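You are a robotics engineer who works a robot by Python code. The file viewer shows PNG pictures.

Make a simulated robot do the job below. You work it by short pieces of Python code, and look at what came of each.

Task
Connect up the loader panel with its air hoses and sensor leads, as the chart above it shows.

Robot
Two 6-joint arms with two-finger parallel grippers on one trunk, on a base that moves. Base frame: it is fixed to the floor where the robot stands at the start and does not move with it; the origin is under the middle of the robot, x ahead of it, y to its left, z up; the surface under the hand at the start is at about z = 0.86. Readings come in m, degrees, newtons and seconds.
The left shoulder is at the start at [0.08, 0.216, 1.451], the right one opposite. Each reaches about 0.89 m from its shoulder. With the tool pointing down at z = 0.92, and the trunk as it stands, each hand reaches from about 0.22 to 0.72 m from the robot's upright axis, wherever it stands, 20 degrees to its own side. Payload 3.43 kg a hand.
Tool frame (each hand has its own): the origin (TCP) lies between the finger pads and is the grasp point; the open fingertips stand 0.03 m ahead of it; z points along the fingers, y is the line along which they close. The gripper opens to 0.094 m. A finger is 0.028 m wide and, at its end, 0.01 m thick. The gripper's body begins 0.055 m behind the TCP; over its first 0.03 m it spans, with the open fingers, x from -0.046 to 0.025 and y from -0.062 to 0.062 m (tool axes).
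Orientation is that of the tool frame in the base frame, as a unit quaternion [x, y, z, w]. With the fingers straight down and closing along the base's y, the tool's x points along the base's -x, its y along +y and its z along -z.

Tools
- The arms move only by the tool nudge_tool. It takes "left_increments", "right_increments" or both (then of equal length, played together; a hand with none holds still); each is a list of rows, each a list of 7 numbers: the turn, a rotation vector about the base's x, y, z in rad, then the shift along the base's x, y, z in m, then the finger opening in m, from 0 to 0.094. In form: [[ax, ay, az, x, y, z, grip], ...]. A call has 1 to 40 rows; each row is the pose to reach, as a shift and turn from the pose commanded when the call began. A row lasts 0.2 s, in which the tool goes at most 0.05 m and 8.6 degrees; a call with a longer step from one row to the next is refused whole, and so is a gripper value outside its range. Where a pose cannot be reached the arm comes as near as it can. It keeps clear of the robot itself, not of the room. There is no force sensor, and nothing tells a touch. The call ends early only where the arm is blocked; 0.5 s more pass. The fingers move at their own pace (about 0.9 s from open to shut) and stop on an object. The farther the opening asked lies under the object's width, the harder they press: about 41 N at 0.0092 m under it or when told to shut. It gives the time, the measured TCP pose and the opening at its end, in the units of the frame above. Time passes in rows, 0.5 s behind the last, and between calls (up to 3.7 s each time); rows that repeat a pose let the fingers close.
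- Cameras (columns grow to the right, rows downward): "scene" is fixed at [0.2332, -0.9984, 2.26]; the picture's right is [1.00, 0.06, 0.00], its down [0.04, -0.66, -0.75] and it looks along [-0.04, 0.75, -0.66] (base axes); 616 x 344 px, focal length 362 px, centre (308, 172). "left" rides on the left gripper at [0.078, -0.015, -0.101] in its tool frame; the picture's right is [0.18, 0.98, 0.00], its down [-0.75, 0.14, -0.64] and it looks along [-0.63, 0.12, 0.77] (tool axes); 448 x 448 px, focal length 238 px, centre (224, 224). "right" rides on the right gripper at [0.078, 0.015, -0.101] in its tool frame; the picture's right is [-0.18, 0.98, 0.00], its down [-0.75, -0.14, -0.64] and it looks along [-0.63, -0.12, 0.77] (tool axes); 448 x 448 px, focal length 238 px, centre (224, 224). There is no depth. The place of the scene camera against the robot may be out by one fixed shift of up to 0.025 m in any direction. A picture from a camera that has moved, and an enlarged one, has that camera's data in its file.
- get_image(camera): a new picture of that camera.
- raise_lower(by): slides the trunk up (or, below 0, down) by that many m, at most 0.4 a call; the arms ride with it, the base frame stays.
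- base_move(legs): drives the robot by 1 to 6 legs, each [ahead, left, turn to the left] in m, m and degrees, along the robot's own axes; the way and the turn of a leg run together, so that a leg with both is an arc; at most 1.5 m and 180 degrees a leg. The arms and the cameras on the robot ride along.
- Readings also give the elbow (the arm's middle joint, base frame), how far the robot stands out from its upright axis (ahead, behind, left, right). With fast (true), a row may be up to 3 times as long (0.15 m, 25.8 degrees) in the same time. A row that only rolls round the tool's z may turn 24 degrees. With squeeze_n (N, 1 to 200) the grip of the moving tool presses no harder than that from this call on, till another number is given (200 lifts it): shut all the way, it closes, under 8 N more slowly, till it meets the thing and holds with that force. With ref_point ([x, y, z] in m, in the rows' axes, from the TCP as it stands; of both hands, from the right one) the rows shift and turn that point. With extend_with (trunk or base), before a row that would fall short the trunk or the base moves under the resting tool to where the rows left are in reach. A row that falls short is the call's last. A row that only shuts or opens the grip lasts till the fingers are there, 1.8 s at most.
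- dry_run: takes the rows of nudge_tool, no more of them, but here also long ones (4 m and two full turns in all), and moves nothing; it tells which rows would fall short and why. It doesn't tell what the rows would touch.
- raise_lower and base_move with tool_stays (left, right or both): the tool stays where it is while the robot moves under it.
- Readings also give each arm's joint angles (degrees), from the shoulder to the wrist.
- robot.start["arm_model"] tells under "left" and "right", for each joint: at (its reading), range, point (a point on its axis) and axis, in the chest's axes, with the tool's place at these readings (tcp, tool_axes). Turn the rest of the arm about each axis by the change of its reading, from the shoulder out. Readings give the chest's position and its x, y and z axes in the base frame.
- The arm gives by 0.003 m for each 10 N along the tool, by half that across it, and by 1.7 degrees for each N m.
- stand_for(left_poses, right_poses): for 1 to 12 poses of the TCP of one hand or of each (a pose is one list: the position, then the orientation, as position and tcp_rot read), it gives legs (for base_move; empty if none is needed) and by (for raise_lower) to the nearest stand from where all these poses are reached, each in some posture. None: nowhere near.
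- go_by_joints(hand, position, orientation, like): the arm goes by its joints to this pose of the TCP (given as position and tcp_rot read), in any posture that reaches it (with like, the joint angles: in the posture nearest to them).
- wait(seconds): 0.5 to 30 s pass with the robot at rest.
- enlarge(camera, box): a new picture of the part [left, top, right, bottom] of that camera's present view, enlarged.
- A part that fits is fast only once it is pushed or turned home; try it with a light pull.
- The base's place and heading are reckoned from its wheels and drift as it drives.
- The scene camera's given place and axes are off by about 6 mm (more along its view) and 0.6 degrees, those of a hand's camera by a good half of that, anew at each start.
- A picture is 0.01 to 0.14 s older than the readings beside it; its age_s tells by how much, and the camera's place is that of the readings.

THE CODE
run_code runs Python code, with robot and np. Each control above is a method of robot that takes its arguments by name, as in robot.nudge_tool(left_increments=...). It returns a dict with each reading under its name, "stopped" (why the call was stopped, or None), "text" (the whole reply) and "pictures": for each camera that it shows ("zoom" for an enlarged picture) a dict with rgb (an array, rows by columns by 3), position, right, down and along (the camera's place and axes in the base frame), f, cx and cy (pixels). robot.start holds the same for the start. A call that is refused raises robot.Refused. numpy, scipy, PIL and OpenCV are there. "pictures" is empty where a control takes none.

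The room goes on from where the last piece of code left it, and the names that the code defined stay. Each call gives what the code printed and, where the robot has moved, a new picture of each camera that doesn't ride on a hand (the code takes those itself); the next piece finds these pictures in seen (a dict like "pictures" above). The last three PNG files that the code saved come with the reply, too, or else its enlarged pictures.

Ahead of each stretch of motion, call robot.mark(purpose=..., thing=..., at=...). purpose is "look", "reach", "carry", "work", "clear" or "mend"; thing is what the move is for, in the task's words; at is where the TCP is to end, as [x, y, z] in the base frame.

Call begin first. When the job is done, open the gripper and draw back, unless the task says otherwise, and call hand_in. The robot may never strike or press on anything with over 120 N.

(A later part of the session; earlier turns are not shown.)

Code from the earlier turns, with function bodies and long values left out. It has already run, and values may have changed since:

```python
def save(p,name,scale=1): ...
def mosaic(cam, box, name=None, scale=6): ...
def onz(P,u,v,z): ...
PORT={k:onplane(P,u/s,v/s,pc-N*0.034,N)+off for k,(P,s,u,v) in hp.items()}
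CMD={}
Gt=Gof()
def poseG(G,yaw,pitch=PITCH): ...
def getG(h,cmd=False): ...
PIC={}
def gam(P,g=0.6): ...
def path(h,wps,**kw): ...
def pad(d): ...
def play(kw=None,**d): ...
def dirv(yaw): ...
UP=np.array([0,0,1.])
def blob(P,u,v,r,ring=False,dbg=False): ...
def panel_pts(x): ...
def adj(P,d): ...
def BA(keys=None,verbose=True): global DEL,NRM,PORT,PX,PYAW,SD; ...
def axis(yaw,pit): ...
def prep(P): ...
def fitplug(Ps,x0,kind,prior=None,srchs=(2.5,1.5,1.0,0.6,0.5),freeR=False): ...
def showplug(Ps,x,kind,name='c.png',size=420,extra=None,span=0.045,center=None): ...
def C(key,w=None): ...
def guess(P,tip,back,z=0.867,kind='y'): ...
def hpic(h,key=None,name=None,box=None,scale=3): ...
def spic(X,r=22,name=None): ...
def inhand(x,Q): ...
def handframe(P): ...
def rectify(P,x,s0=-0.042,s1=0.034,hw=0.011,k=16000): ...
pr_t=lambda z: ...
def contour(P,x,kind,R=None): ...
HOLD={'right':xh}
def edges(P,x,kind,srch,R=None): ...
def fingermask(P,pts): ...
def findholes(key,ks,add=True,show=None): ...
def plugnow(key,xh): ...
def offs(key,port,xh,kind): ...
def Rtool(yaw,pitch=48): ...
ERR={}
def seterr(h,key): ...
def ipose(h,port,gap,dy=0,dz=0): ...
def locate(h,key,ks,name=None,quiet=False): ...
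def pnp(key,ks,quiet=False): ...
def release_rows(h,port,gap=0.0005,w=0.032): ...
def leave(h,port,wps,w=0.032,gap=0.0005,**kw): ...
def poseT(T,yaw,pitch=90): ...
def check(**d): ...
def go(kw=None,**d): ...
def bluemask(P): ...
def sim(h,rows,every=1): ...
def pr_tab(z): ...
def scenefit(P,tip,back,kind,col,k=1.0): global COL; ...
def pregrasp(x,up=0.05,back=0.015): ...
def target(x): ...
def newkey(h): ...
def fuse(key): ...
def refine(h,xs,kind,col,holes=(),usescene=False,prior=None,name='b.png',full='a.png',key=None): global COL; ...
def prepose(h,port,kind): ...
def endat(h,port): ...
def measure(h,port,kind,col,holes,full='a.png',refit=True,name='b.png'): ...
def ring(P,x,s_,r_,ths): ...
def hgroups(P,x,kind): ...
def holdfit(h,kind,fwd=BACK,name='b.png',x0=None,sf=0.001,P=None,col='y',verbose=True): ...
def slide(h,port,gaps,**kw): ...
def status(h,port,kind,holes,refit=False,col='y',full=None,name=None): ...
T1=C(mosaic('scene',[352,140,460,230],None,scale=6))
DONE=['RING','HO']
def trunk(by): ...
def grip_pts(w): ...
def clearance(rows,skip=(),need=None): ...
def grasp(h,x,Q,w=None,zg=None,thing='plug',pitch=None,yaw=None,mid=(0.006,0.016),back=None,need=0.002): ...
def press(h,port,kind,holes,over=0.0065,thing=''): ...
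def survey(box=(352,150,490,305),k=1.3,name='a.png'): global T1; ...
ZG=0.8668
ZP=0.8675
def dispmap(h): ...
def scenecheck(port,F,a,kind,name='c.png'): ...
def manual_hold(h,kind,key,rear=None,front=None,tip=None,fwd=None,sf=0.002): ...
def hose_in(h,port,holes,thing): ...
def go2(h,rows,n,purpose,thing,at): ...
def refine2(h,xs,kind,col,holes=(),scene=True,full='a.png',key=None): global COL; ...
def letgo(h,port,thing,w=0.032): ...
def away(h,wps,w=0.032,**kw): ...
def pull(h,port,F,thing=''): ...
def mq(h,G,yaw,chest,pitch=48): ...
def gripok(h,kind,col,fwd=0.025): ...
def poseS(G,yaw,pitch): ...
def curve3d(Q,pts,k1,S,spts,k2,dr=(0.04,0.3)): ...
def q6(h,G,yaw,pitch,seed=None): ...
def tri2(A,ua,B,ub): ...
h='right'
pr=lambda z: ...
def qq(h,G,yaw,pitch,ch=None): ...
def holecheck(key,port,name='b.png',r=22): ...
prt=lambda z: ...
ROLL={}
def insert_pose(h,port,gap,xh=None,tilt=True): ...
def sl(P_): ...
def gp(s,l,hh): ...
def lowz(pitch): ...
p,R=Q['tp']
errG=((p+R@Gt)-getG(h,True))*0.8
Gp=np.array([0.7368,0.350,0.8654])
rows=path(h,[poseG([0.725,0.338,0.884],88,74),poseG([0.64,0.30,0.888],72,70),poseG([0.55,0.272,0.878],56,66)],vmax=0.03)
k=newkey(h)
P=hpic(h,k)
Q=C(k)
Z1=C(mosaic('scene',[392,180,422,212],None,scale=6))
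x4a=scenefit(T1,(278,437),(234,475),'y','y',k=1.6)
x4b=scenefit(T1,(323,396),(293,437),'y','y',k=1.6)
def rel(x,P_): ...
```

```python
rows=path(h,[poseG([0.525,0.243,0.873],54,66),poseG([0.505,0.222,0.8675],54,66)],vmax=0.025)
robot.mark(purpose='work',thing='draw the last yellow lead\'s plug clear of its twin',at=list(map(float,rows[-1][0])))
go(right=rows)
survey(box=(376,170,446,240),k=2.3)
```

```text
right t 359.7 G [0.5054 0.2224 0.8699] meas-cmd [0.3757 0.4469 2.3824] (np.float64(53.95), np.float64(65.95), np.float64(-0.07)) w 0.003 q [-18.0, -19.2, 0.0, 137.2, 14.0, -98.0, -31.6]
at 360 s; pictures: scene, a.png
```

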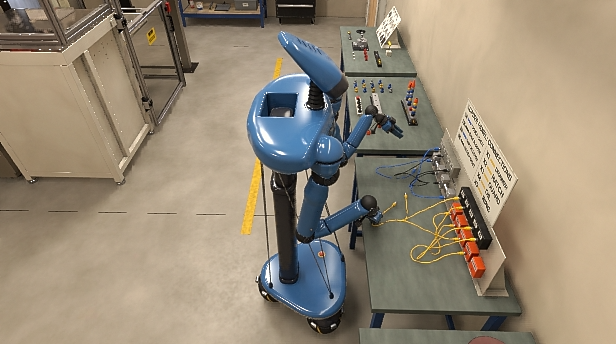

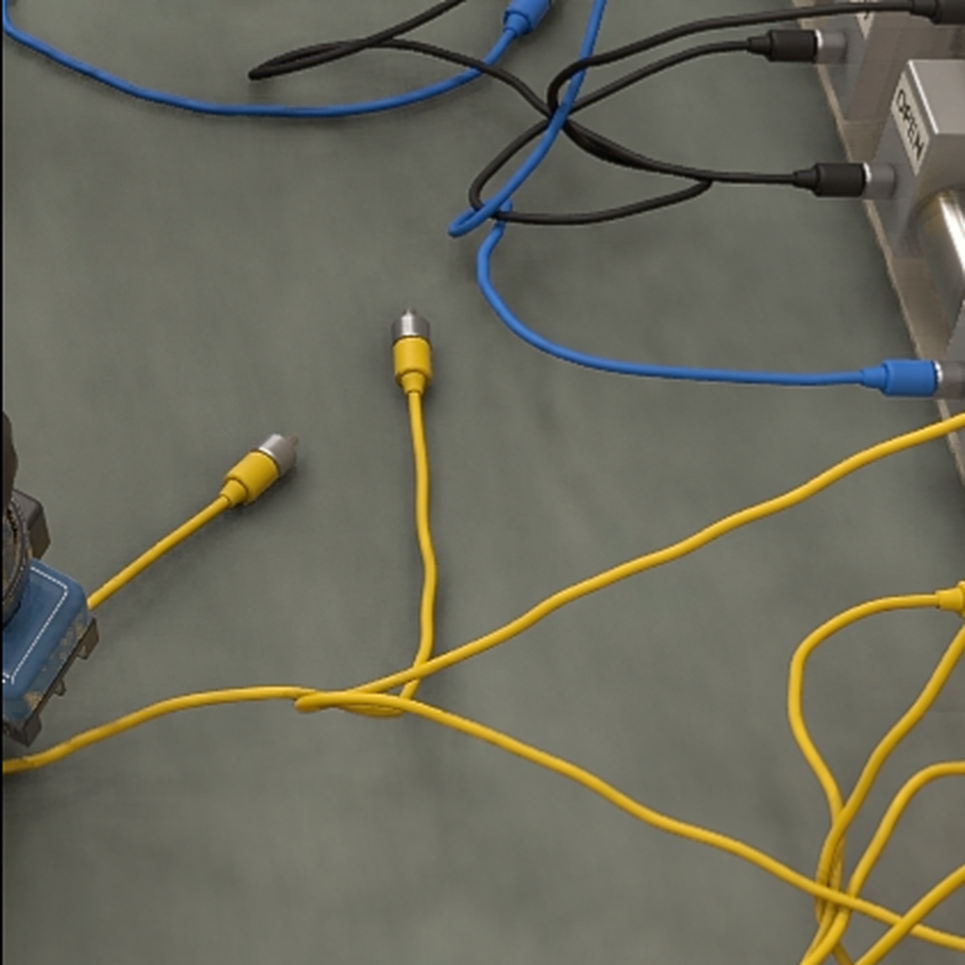

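```python
xs=scenefit(T1,(296,438),(240,487),'y','y',k=2.3)
pg=pregrasp(xs,up=0.04,back=0.015)
p0,R0=CMD[h]
robot.mark(purpose='reach',thing='last yellow sensor lead, first plug',at=target(xs))
rows=[(p0,R0,0.022)]+path(h,[(p0+UP*0.025,R0,0.022),(*poseG([0.56,0.29,0.925],50,55),0.026),(*pg,0.028)],vmax=0.033)
rows=[(a,b,max(c,0.022)) for a,b,c in rows]
go(right=rows)
survey(box=(366,170,446,250),k=2.0,name='c.png')
k=newkey(h);P=hpic(h,k);save(gam(P,0.8),'a.png',2/3)
```

```text
scene fit [ 0.6465  0.3779  0.8675 47.9725  0.    ] [ 0.6464  0.3774  0.8675 47.566  -0.6164  0.0069]
right t 362.8 G [0.6215 0.3507 0.9081] meas-cmd [1.7459 2.4041 1.3184] (np.float64(47.39), np.float64(48.12), np.float64(0.06)) w 0.0278 q [-29.6, -3.2, 0.0, 123.4, 11.9, -80.0, -15.4]
at 363 s; pictures: scene, c.png, a.png
```

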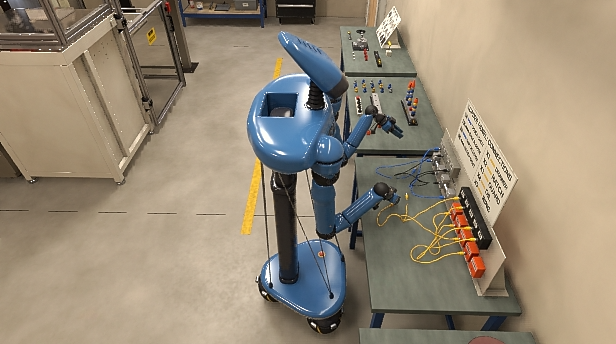

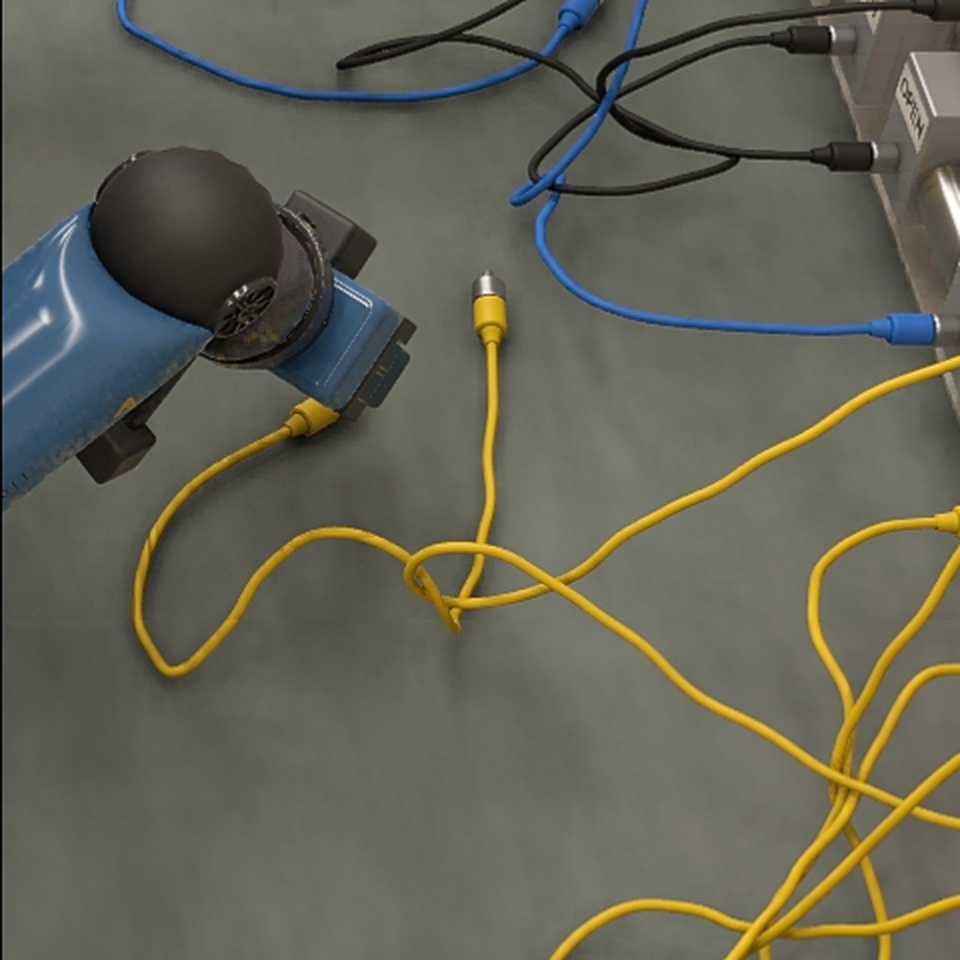

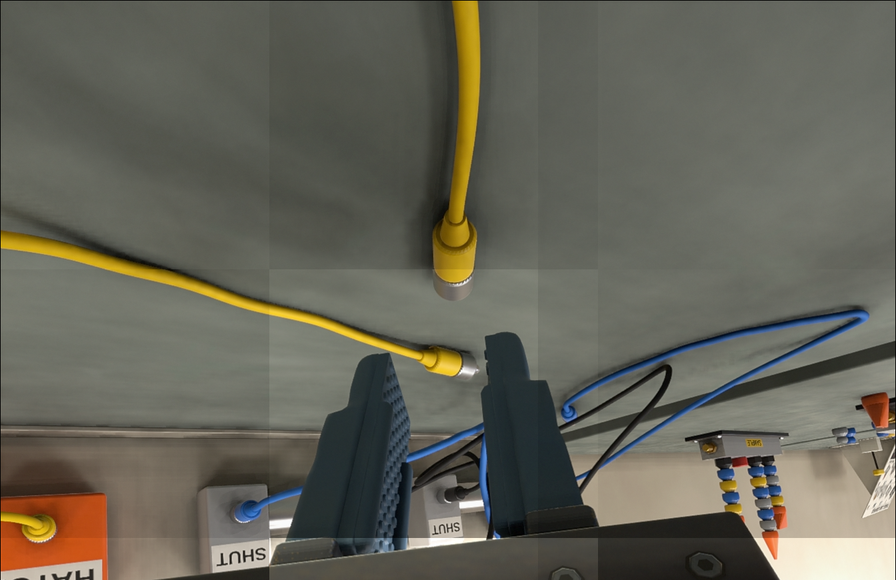

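```python
fuse(k);Q=C(k)
a_=onz(Q,453*1.5,290*1.5,ZP);b_=onz(Q,455*1.5,237*1.5,ZP);dd=a_-b_
xs=np.r_[a_,np.degrees(np.arctan2(dd[1],dd[0])),0];print(xs)
x,Q=refine2(h,xs,'y','y',scene=False,key=k,full=None)
```

```text
tcp-cam [ 0.5  1.2 -1.2]
[ 0.6437  0.3811  0.8675 39.0069  0.    ]
tcp-cam [ 0.5  1.2 -1.2]
R068 hand fit [ 0.6391  0.3774  0.8681 38.6839  0.9823  0.0069] moved [-4.7 -3.7  0.6]
at 363 s; pictures: b.png
```

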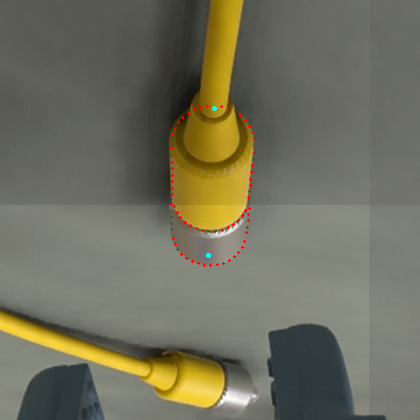

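```python
grasp(h,x,Q,w=0.028,thing='last yellow sensor lead, first plug',back=0.0245)
gripok(h,'y','y',fwd=0.0245)
ROLL['GUARD']=-8
pp=prepose(h,'GUARD','y')
def atG(G,R): return (np.array(G)-R@Gt,R)
rows=path(h,[poseG([0.625,0.345,0.925],35,48),poseG([0.665,0.20,1.01],12,46),poseG([0.69,0.02,1.02],0,46),atG([0.75,-0.068,0.99],pp[1]),atG([0.815,-0.063,0.94],pp[1]),pp],vmax=0.036)
sim(h,rows,3);clearance(rows,need=0.008);check(right=rows)
```

```text
clearance (0.2065, 'CS', 2, array([-0.014 , -0.024 ,  0.0295]))
right t 364.7 G [0.6181 0.3623 0.8665] meas-cmd [-0.7271  1.4559  1.0294] (np.float64(38.64), np.float64(48.38), np.float64(0.06)) w 0.012 q [-35.7, -5.3, 0.0, 117.8, 2.2, -70.8, -2.9]
in hand [23.74 -0.2   0.59] [-0.04  0.44] score 11.7 of 15
0 [-35.  -5.   0. 120.   2. -73.  -2.] 0.0 elbow [0.26 0.09 0.96]
3 [-30.  -1.   0. 133.  -3. -89.   3.] 0.0 elbow [0.28 0.11 0.96]
6 [-17.   1.   0. 139.  -3. -97.   3.] 0.0 elbow [0.29 0.1  0.96]
9 [  1.   2.   0. 140.   5. -99.  -4.] 0.0 elbow [0.3  0.09 0.96]
12 [ 19.   8.   0. 133.  15. -99. -11.] 0.0 elbow [0.33 0.06 0.97]
15 [ 27.  17.   0. 112.  24. -93. -17.] 0.0 elbow [0.38 0.03 0.99]
18 [ 22.  23.   0.  92.  22. -79. -18.] 0.0 elbow [0.42 0.02 1.  ]
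19 [ 21.  25.   0.  89.  21. -77. -18.] 0.0 elbow [0.42 0.02 1.01]
clearance (0.029, 'GUARDblk', 19, array([-0.014 , -0.0165,  0.0295]))
at 365 s; pictures: scene, d.png
```

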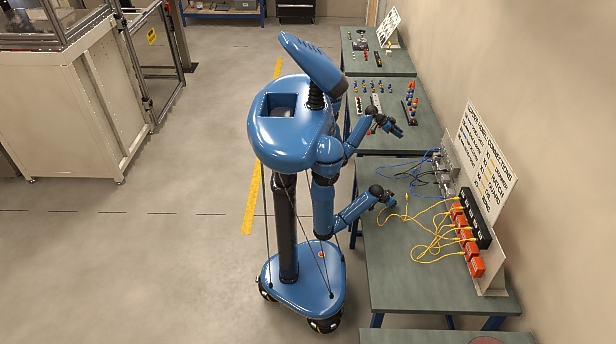

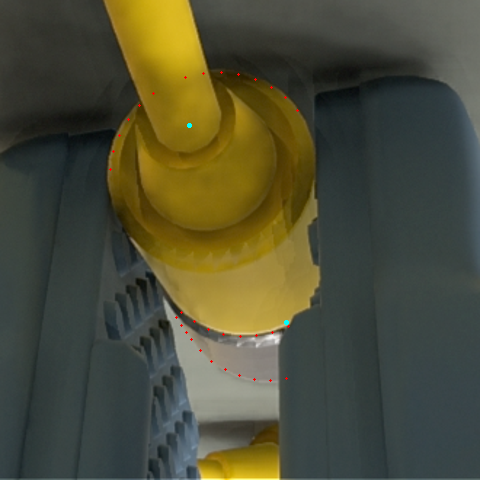

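```python
robot.mark(purpose='carry',thing='last yellow sensor lead to GUARD',at=endat(h,'GUARD'))
go(right=rows)
holes=['GUARD']
key=measure(h,'GUARD','y','y',holes,full=None)
F,a,T=offs(key,'GUARD',HOLD[h],'y');scenecheck('GUARD',F,a,'y');holecheck(key,'GUARD','a.png')
```

```text
right t 369.2 G [ 0.8554 -0.0585  0.927 ] meas-cmd [0.9625 1.0869 1.8479] (np.float64(1.91), np.float64(48.36), np.float64(7.99)) w 0.012 q [21.2, 24.8, 0.0, 89.5, 21.2, -77.7, -17.6]
  GUARD [661.2 617.9] size [5.8 6.5] ok
 del [-0.1 -0.1 -0.3  0.  -0.7  0.2] res 0.1
in hand [24.22 -0.27  0.68] [-0.07  1.04] score 11.9 of 15
collar [-25.19   7.52  -1.42] tip [-15.49   7.51  -1.31] axis deg [-0.06  0.65]
err [-0.0128  1.5653  3.4762] [-0.0381 -0.0663  0.0675]
collar [-25.19   7.52  -1.42] tip [-15.49   7.51  -1.31] axis deg [-0.06  0.65]
tip drawn at 375 204
at 369 s; pictures: scene, b.png, c.png, a.png
```

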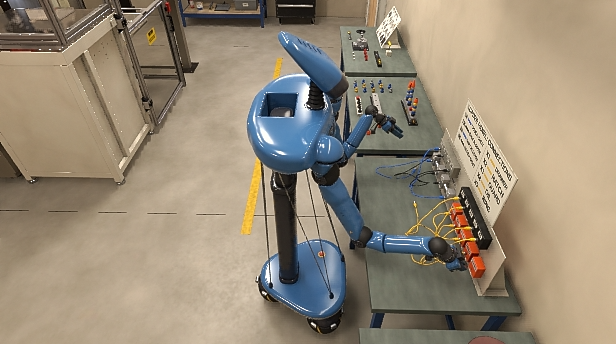

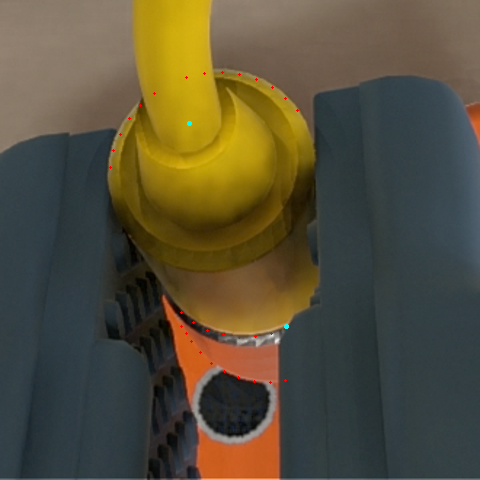

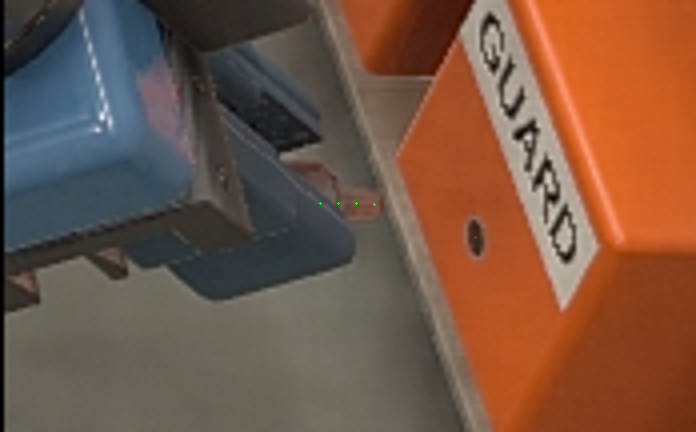

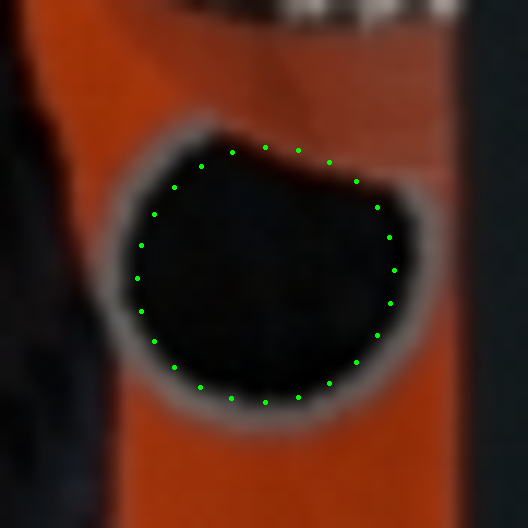

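```python
ERR[h]=(ERR[h][0]+np.array([0,0,0.0003]),ERR[h][1])
F,a,T=press(h,'GUARD','y',[],thing='yellow sensor lead')
gap=(F-PORT['GUARD'])@NRM
if gap>-0.003: pull(h,'GUARD',F,'yellow sensor lead')
print(DONE)
survey(box=(386,160,486,275),k=1.6)
```

```text
right t 371.0 G [ 0.8799 -0.0655  0.9303] meas-cmd [-6.4516  0.6104  3.7363] (np.float64(1.71), np.float64(49.75), np.float64(8.04)) w 0.012 q [20.6, 30.1, 0.0, 81.4, 20.6, -76.3, -17.8]
collar [-0.27 -0.9   0.06] tip [ 9.43 -0.93 -0.07] axis deg [-0.13 -0.79]
err [-6.7524  0.4878  4.1718] [ 0.0284  0.7198 -0.0299]
 give mm [-6.7 -1.1  0.4]
right t 371.7 G [ 0.8798 -0.0654  0.9299] meas-cmd [3.2493 0.963  3.3814] (np.float64(1.74), np.float64(48.78), np.float64(7.92)) w 0.012 q [20.8, 28.9, 0.0, 83.2, 20.8, -75.9, -17.9]
PULL moved mm -0.06
['RING', 'HO', 'X5', 'HS', 'CO', '1B', 'CS', '1A', 'OIL', 'X4', '2B', 'HATCH', 'X2', 'DRAWER', 'X1', 'GUARD']
at 372 s; pictures: scene, a.png
```

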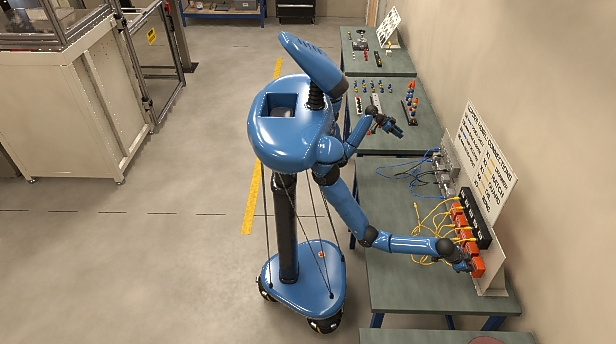

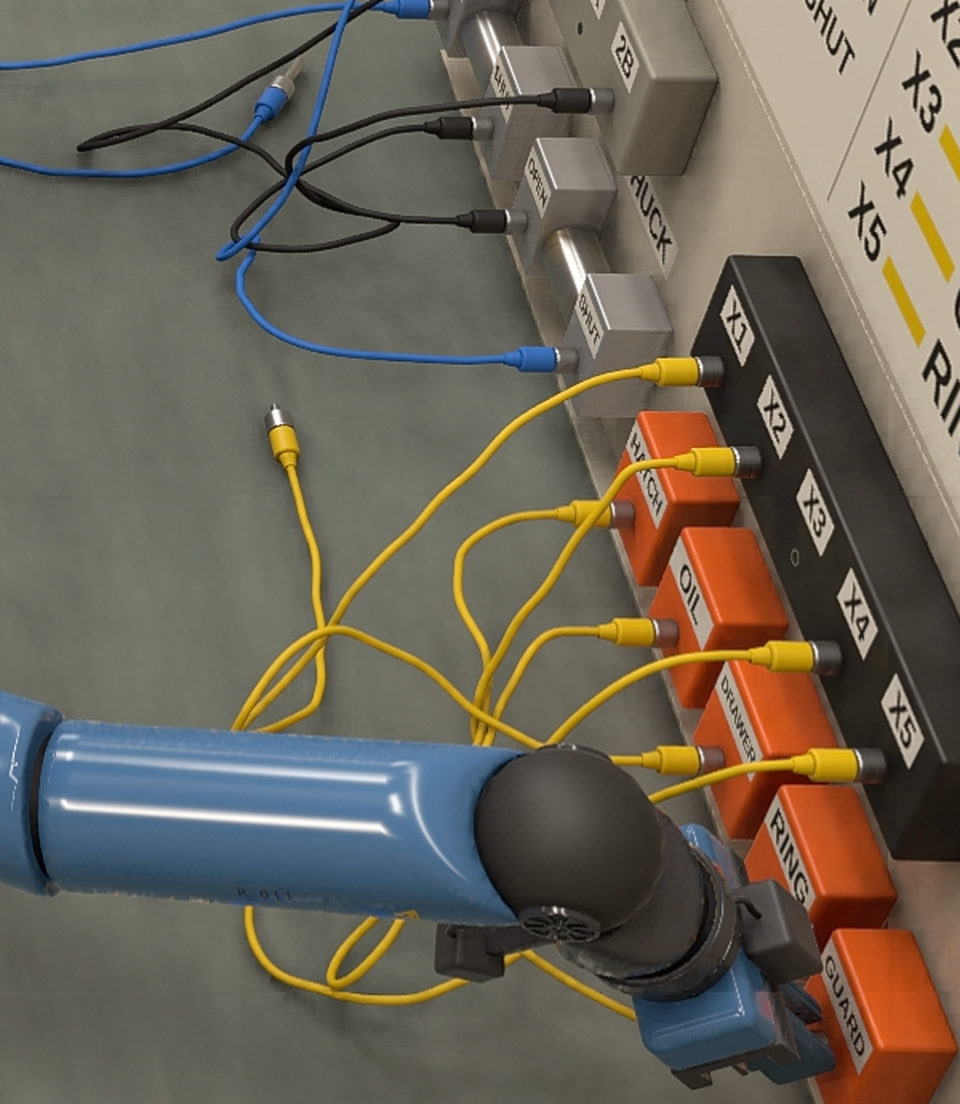

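```python
xs=scenefit(T1,(274,404),(287,453),'y','y',k=1.6)
Gp=xs[:3]-dirv(xs[3])*0.033;Gp[2]=ZG+0.03
Rr=CMD[h][1]
wps=[atG([0.78,-0.07,1.01],Rr),poseG([0.715,0.03,1.06],5,48),poseG([0.715,0.22,1.04],50,52),(*poseG([0.725,0.325,0.95],88,56),0.028),(*poseG(Gp,xs[3],56),0.028)]
rows=away(h,wps);sim(h,rows,4);check(right=rows)
play(right=letgo(h,'GUARD','yellow sensor lead',w=0.030))
robot.mark(purpose='reach',thing='yellow sensor lead (GUARD), second plug',at=target(xs))
go(right=away(h,wps,w=0.030))
x,Q=refine2(h,xs,'y','y',scene=False)
survey(box=(386,180,486,285),k=1.6,name='c.png')
```

```text
scene fit [ 0.7442  0.3784  0.8675 91.6385  0.    ] [ 0.7444  0.3772  0.8675 90.42   -0.6207  0.007 ]
0 [ 22.  28.   0.  88.  21. -80. -17.] 0.0 elbow [0.44 0.01 1.02]
4 [  24.   19.    0.  122.   22. -103.  -13.] 0.0 elbow [0.39 0.03 0.99]
8 [   8.   16.    0.  134.   17. -111.  -14.] 0.0 elbow [0.39 0.07 0.98]
12 [  -3.   19.    0.  126.   26. -112.  -24.] 0.0 elbow [0.41 0.1  0.99]
16 [ -10.   23.    0.  111.   33. -111.  -42.] 0.0 elbow [0.43 0.12 1.  ]
20 [ -15.   27.    0.   86.   33. -101.  -65.] 0.0 elbow [0.44 0.14 1.01]
21 [-15.  27.   0.  83.  33. -99. -66.] 0.0 elbow [0.45 0.14 1.02]
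right t 373.1 G [ 0.8799 -0.0641  0.9283] meas-cmd [0.3509 2.1679 1.7814] (np.float64(1.74), np.float64(48.78), np.float64(7.92)) w 0.0305 q [20.7, 29.2, 0.0, 82.8, 20.9, -75.7, -17.9]
right t 378.0 G [0.7459 0.346  0.899 ] meas-cmd [1.2883 1.7259 2.2342] (np.float64(90.38), np.float64(56.03), np.float64(0.14)) w 0.0285 q [-15.3, 27.8, 0.0, 82.7, 33.2, -99.0, -66.3]
tcp-cam [ 0.8  1.  -1.9]
R071 hand fit [ 0.7436  0.3792  0.8676 91.2175 -0.8109  0.007 ] moved [-0.7  2.   0.1]
at 378 s; pictures: scene, a.png, b.png, c.png
```

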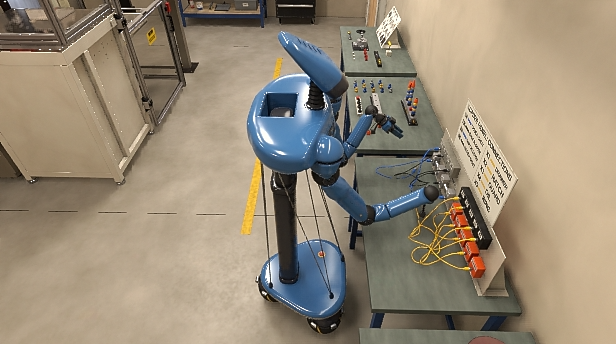

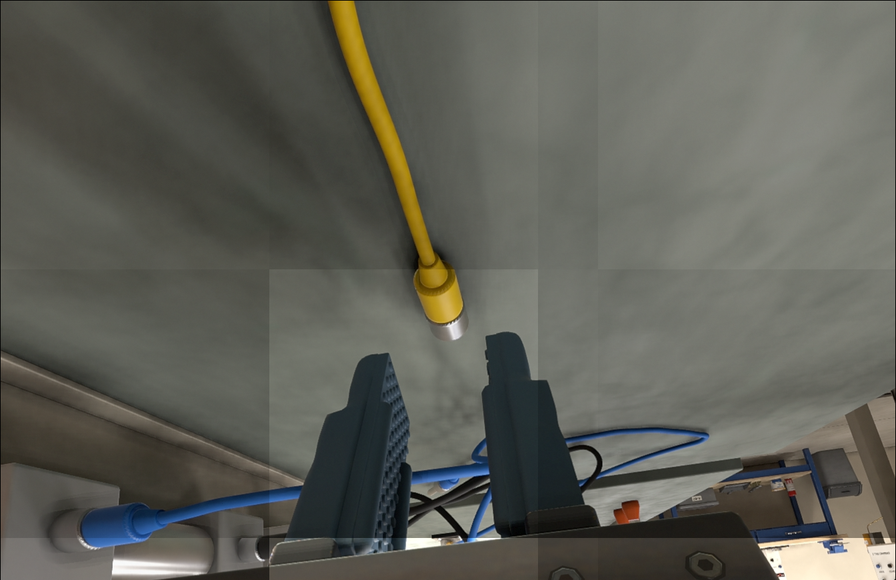

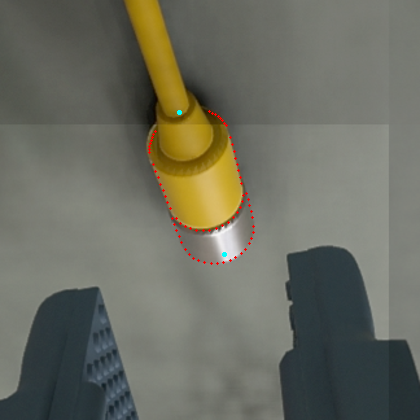

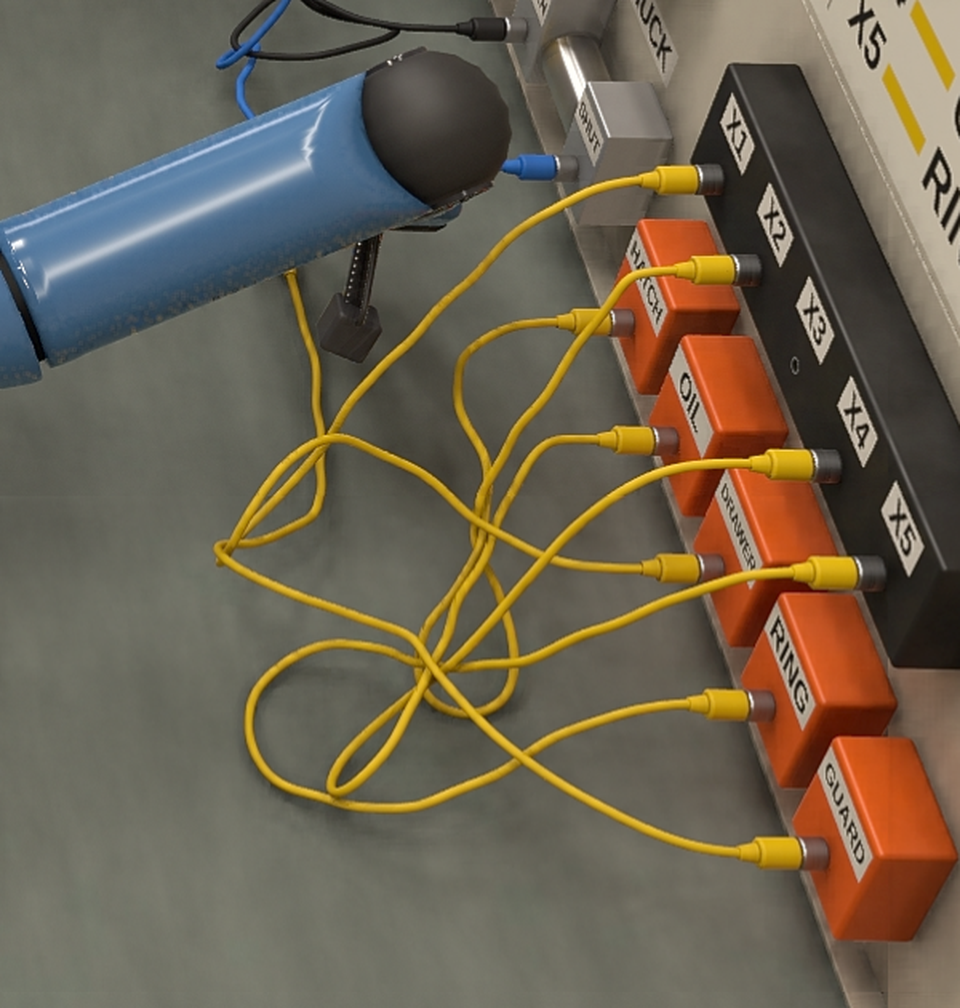

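```python
p,R=Q['tp'];errG=((p+R@Gt)-getG(h,True))*0.75
Gg=x[:3]-dirv(x[3])*0.0255;Gg[2]=ZG
tp=poseG(Gg-errG,x[3],53)
rows=path(h,[(*poseG(Gg-errG+UP*0.014-dirv(x[3])*0.004,x[3],54),0.028),(*tp,0.028)],vmax=0.022)
go(right=rows)
P=hpic(h,box=[170,135,278,215],scale=6);Qh=handframe(P);COL='y'
xh2=fitplug([Qh],[0.025,0,0.002,0,4.5],'y',prior=lambda z:np.array([z[1]/0.005,z[3]/10.0,(z[4]-4.5)/3]),srchs=(4,3,2,1.5,1));print(xh2)
showplug([Qh],xh2,'y','b.png',size=600,span=0.028,center=np.array([0.000,0,0.000]))
if abs(xh2[0]-0.0248)<0.0022 and abs(xh2[1])<0.003 and abs(xh2[3])<6:
    go(right=[(*tp,0.0)]);HOLD[h],_=holdfit(h,'y',fwd=xh2[0],x0=[xh2[0],0,xh2[2],0,xh2[4]],name='d.png')
```

```text
right t 379.0 G [0.7437 0.3548 0.8661] meas-cmd [0.2247 2.0513 1.7673] (np.float64(91.28), np.float64(53.38), np.float64(0.26)) w 0.0285 q [-15.3, 27.0, 0.0, 77.2, 35.5, -93.3, -70.3]
[ 0.0231  0.0015  0.0026 -0.2756  6.1338  0.0069]
right t 380.6 G [0.7436 0.3548 0.8662] meas-cmd [0.0977 2.1033 1.8096] (np.float64(91.15), np.float64(53.05), np.float64(0.13)) w 0.0124 q [-15.2, 26.8, 0.0, 77.3, 35.8, -93.1, -70.4]
in hand [22.99 -0.25  2.58] [-0.35  5.88] score 12.8 of 17
at 381 s; pictures: scene, b.png, d.png
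```

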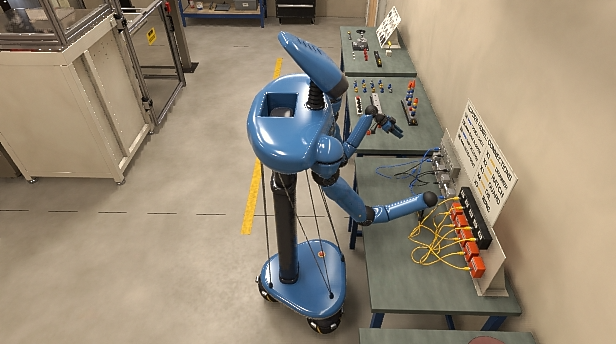

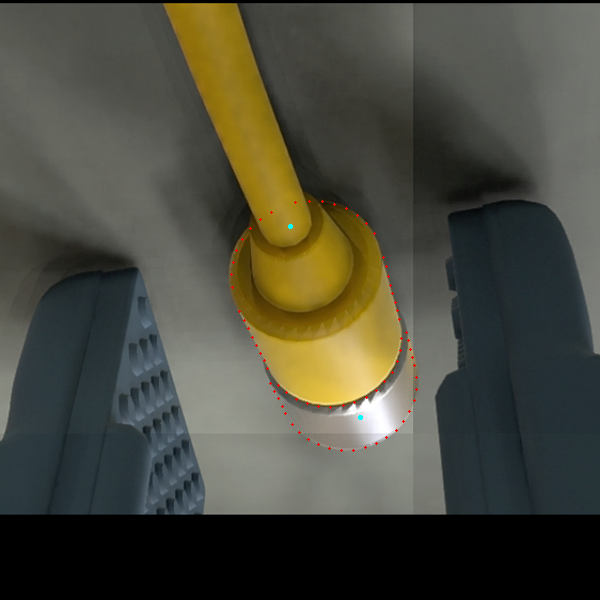

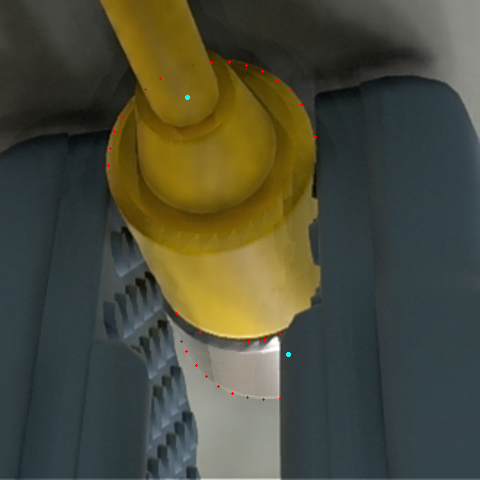

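```python
rows=path(h,[poseG([0.735,0.335,0.915],86,53),poseG([0.69,0.25,1.0],50,51),poseG([0.705,0.15,1.06],12,50),poseG([0.785,0.116,1.068],2,53)],vmax=0.034)
sim(h,rows,3)
robot.mark(purpose='carry',thing='yellow sensor lead (GUARD) to X3',at=endat(h,'X3'))
go(right=rows)
survey(box=(386,180,486,285),k=1.6)
k=newkey(h);P=hpic(h,k);save(gam(P,0.8),'b.png',2/3)
```

```text
0 [-15.  26.   0.  81.  36. -95. -68.] 0.0 elbow [0.44 0.14 1.01]
3 [ -12.   19.    0.  105.   33. -101.  -48.] 0.0 elbow [0.4  0.12 0.99]
6 [ -10.   13.    0.  123.   27. -104.  -30.] 0.0 elbow [0.37 0.11 0.98]
9 [  -7.   13.    0.  132.   17. -108.  -16.] 0.0 elbow [0.37 0.1  0.98]
12 [  -6.   15.    0.  136.    5. -111.   -4.] 0.0 elbow [0.38 0.1  0.98]
15 [  -4.   25.    0.  122.   -0. -110.    0.] 0.0 elbow [0.44 0.1  1.01]
16 [  -3.   27.    0.  120.   -1. -109.    1.] 0.0 elbow [0.45 0.1  1.01]
right t 384.4 G [0.7867 0.1167 1.0692] meas-cmd [1.7276 0.6804 1.1878] (np.float64(1.78), np.float64(53.02), np.float64(-0.11)) w 0.0123 q [-3.4, 26.9, 0.0, 119.5, -1.2, -109.4, 1.0]
at 385 s; pictures: scene, a.png, b.png
```

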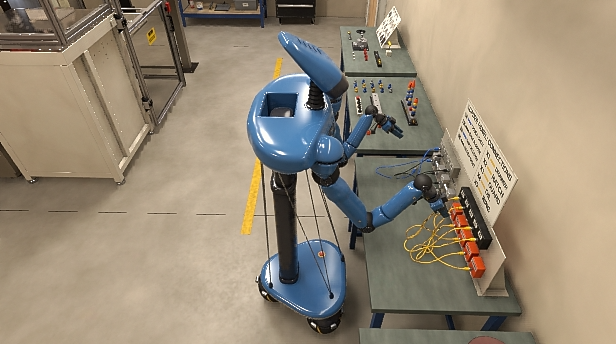

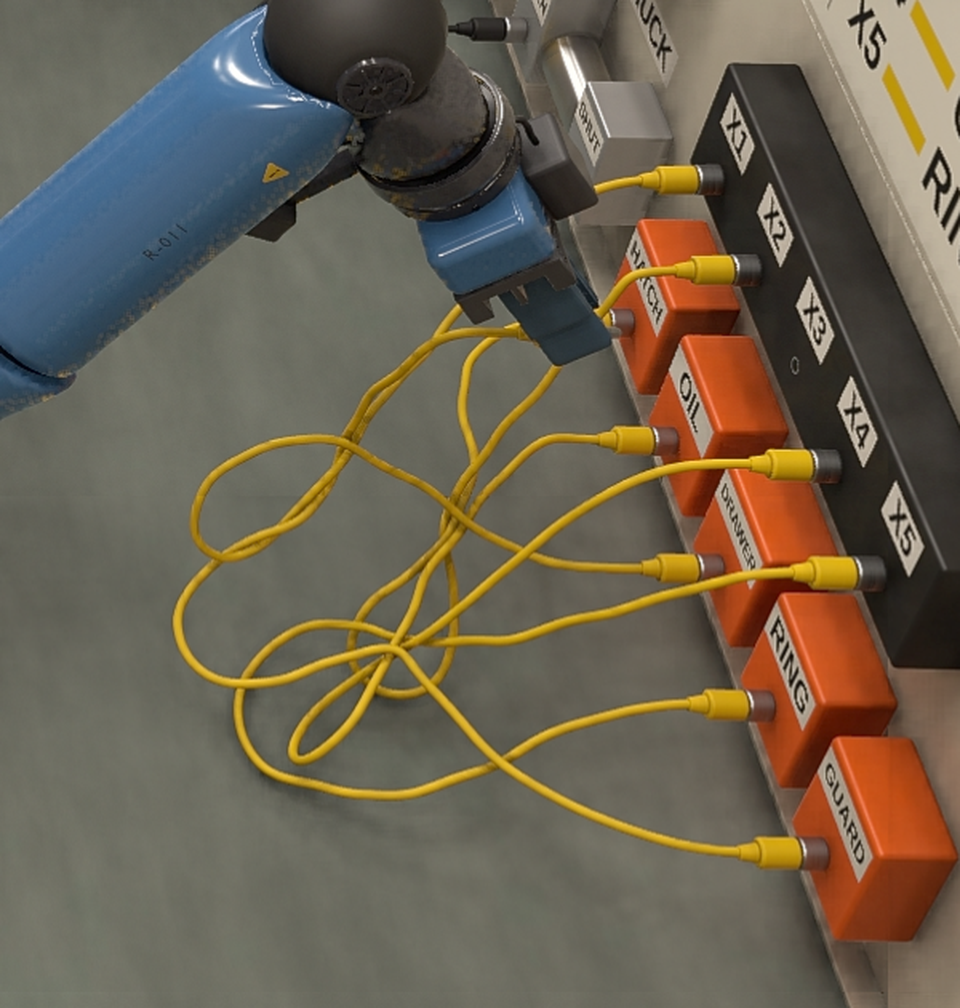

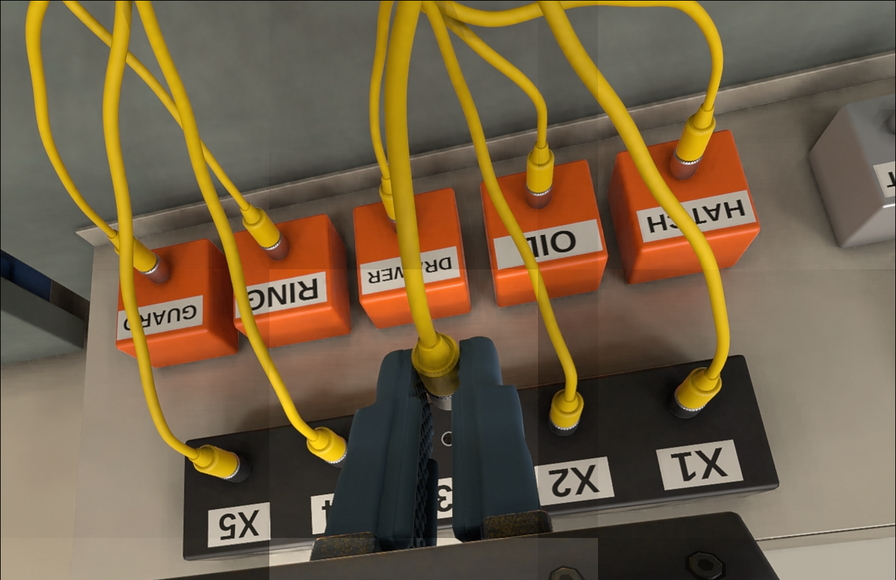

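```python
pp=prepose(h,'X3','y');pp=(pp[0]-UP*0.0025,pp[1])
rows=path(h,[pp],vmax=0.024);clearance(rows,need=0.008)
go(right=rows)
holes=['X3']
key=measure(h,'X3','y','y',holes,full=None)
F,a,T=offs(key,'X3',HOLD[h],'y');scenecheck('X3',F,a,'y');holecheck(key,'X3','a.png')
```

```text
clearance (0.0246, 'X2', 4, array([-0.014 ,  0.0245,  0.0096]))
right t 386.0 G [0.8511 0.1159 1.0588] meas-cmd [1.4806 3.5191 1.1106] (np.float64(1.78), np.float64(53.75), np.float64(-0.1)) w 0.0123 q [-2.6, 33.3, 0.0, 104.8, -0.6, -102.0, 0.6]
  X3 [660.3 639.8] size [7.8 7.9] ok
 del [-0.1  0.1 -0.3 -0.1 -0.6 -0.2] res 0.11
in hand [22.9  -0.26  2.48] [-0.28  5.57] score 12.8 of 17
collar [-25.37   8.01  -4.61] tip [-15.67   7.97  -4.61] axis deg [-0.24 -0.03]
err [0.3654 2.0893 2.8814] [-0.1052 -0.2798 -0.1368]
collar [-25.37   8.01  -4.61] tip [-15.67   7.97  -4.61] axis deg [-0.24 -0.03]
tip drawn at 371 222
at 386 s; pictures: scene, b.png, c.png, a.png
```

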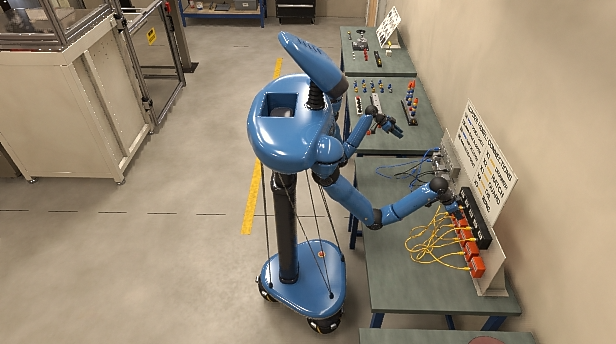

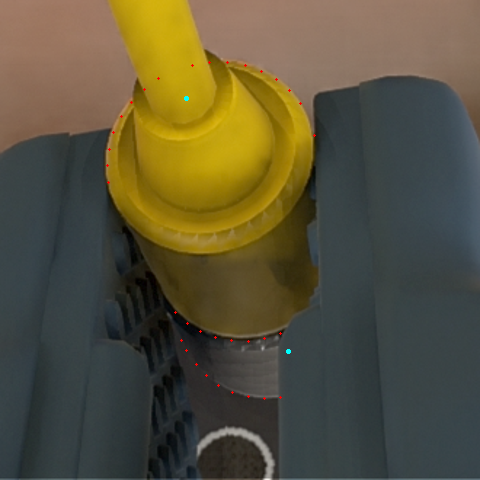

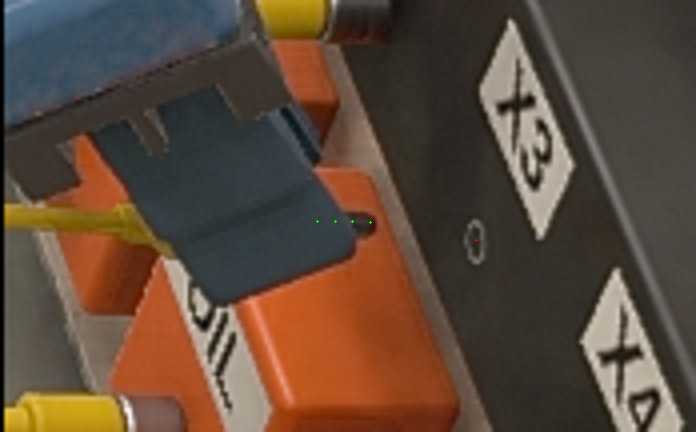

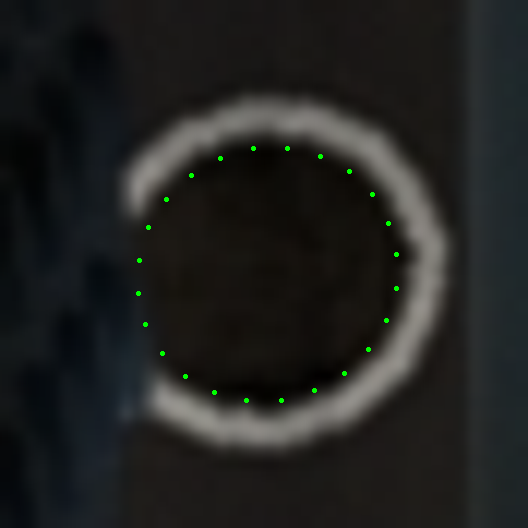

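```python
F,a,T=press(h,'X3','y',[],thing='yellow sensor lead')
gap=(F-PORT['X3'])@NRM
if gap>-0.003: pull(h,'X3',F,'yellow sensor lead')
print(DONE)
survey(box=(368,145,458,210),k=2.0)
```

```text
right t 387.8 G [0.8748 0.1071 1.065 ] meas-cmd [-6.9241  1.7538  2.7128] (np.float64(1.67), np.float64(54.62), np.float64(-0.05)) w 0.0123 q [-1.7, 37.6, 0.0, 97.6, -0.1, -100.1, 0.0]
collar [-0.25  0.06  0.37] tip [9.45 0.02 0.2 ] axis deg [-0.24 -1.  ]
err [-6.3811  1.9755  3.6524] [-0.2061  0.7199 -0.2382]
 give mm [-6.7 -0.1  0.8]
right t 388.5 G [0.8748 0.1071 1.0646] meas-cmd [2.8102 2.1213 2.3448] (np.float64(1.81), np.float64(53.53), np.float64(0.01)) w 0.0123 q [-1.6, 36.5, 0.0, 99.6, 0.0, -99.9, -0.1]
PULL moved mm -0.01
['RING', 'HO', 'X5', 'HS', 'CO', '1B', 'CS', '1A', 'OIL', 'X4', '2B', 'HATCH', 'X2', 'DRAWER', 'X1', 'GUARD', 'X3']
at 389 s; pictures: scene, a.png
```

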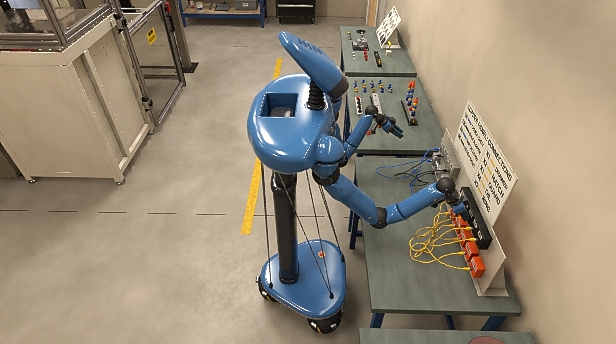

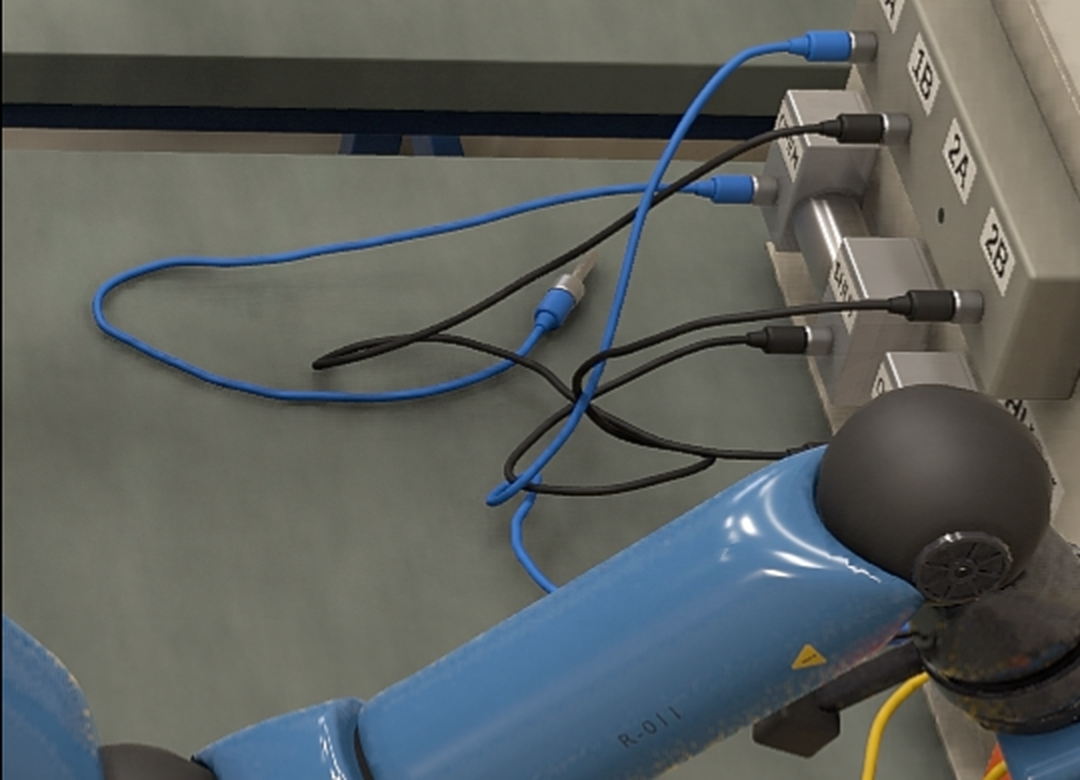

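```python
xs=scenefit(T1,(592,255),(548,318),'h','b',k=2.0)
showplug([T1],xs,'h','b.png',span=0.06)
save(gam(PIC['R068'],0.8),'a.png',1.0)
k=newkey('left');P=hpic('left',k);save(gam(P,0.8),'c.png',2/3)
print([onz(T1,u/2,v/2,0.864).round(3) for u,v in [(530,345),(490,375),(430,392),(360,398),(290,396),(220,380),(160,355),(105,328),(100,295),(130,273),(190,262)]])
```

```text
scene fit [ 0.7944  0.6641  0.8675 59.0738  0.    ] [ 0.7947  0.6642  0.8675 58.9157  0.0694  0.0069]
[array([0.769, 0.623, 0.864]), array([0.746, 0.599, 0.864]), array([0.715, 0.585, 0.864]), array([0.681, 0.579, 0.864]), array([0.647, 0.578, 0.864]), array([0.614, 0.588, 0.864]), array([0.587, 0.605, 0.864]), array([0.562, 0.623, 0.864]), array([0.561, 0.648, 0.864]), array([0.578, 0.666, 0.864]), array([0.609, 0.676, 0.864])]
at 389 s; pictures: b.png, a.png, c.png
```

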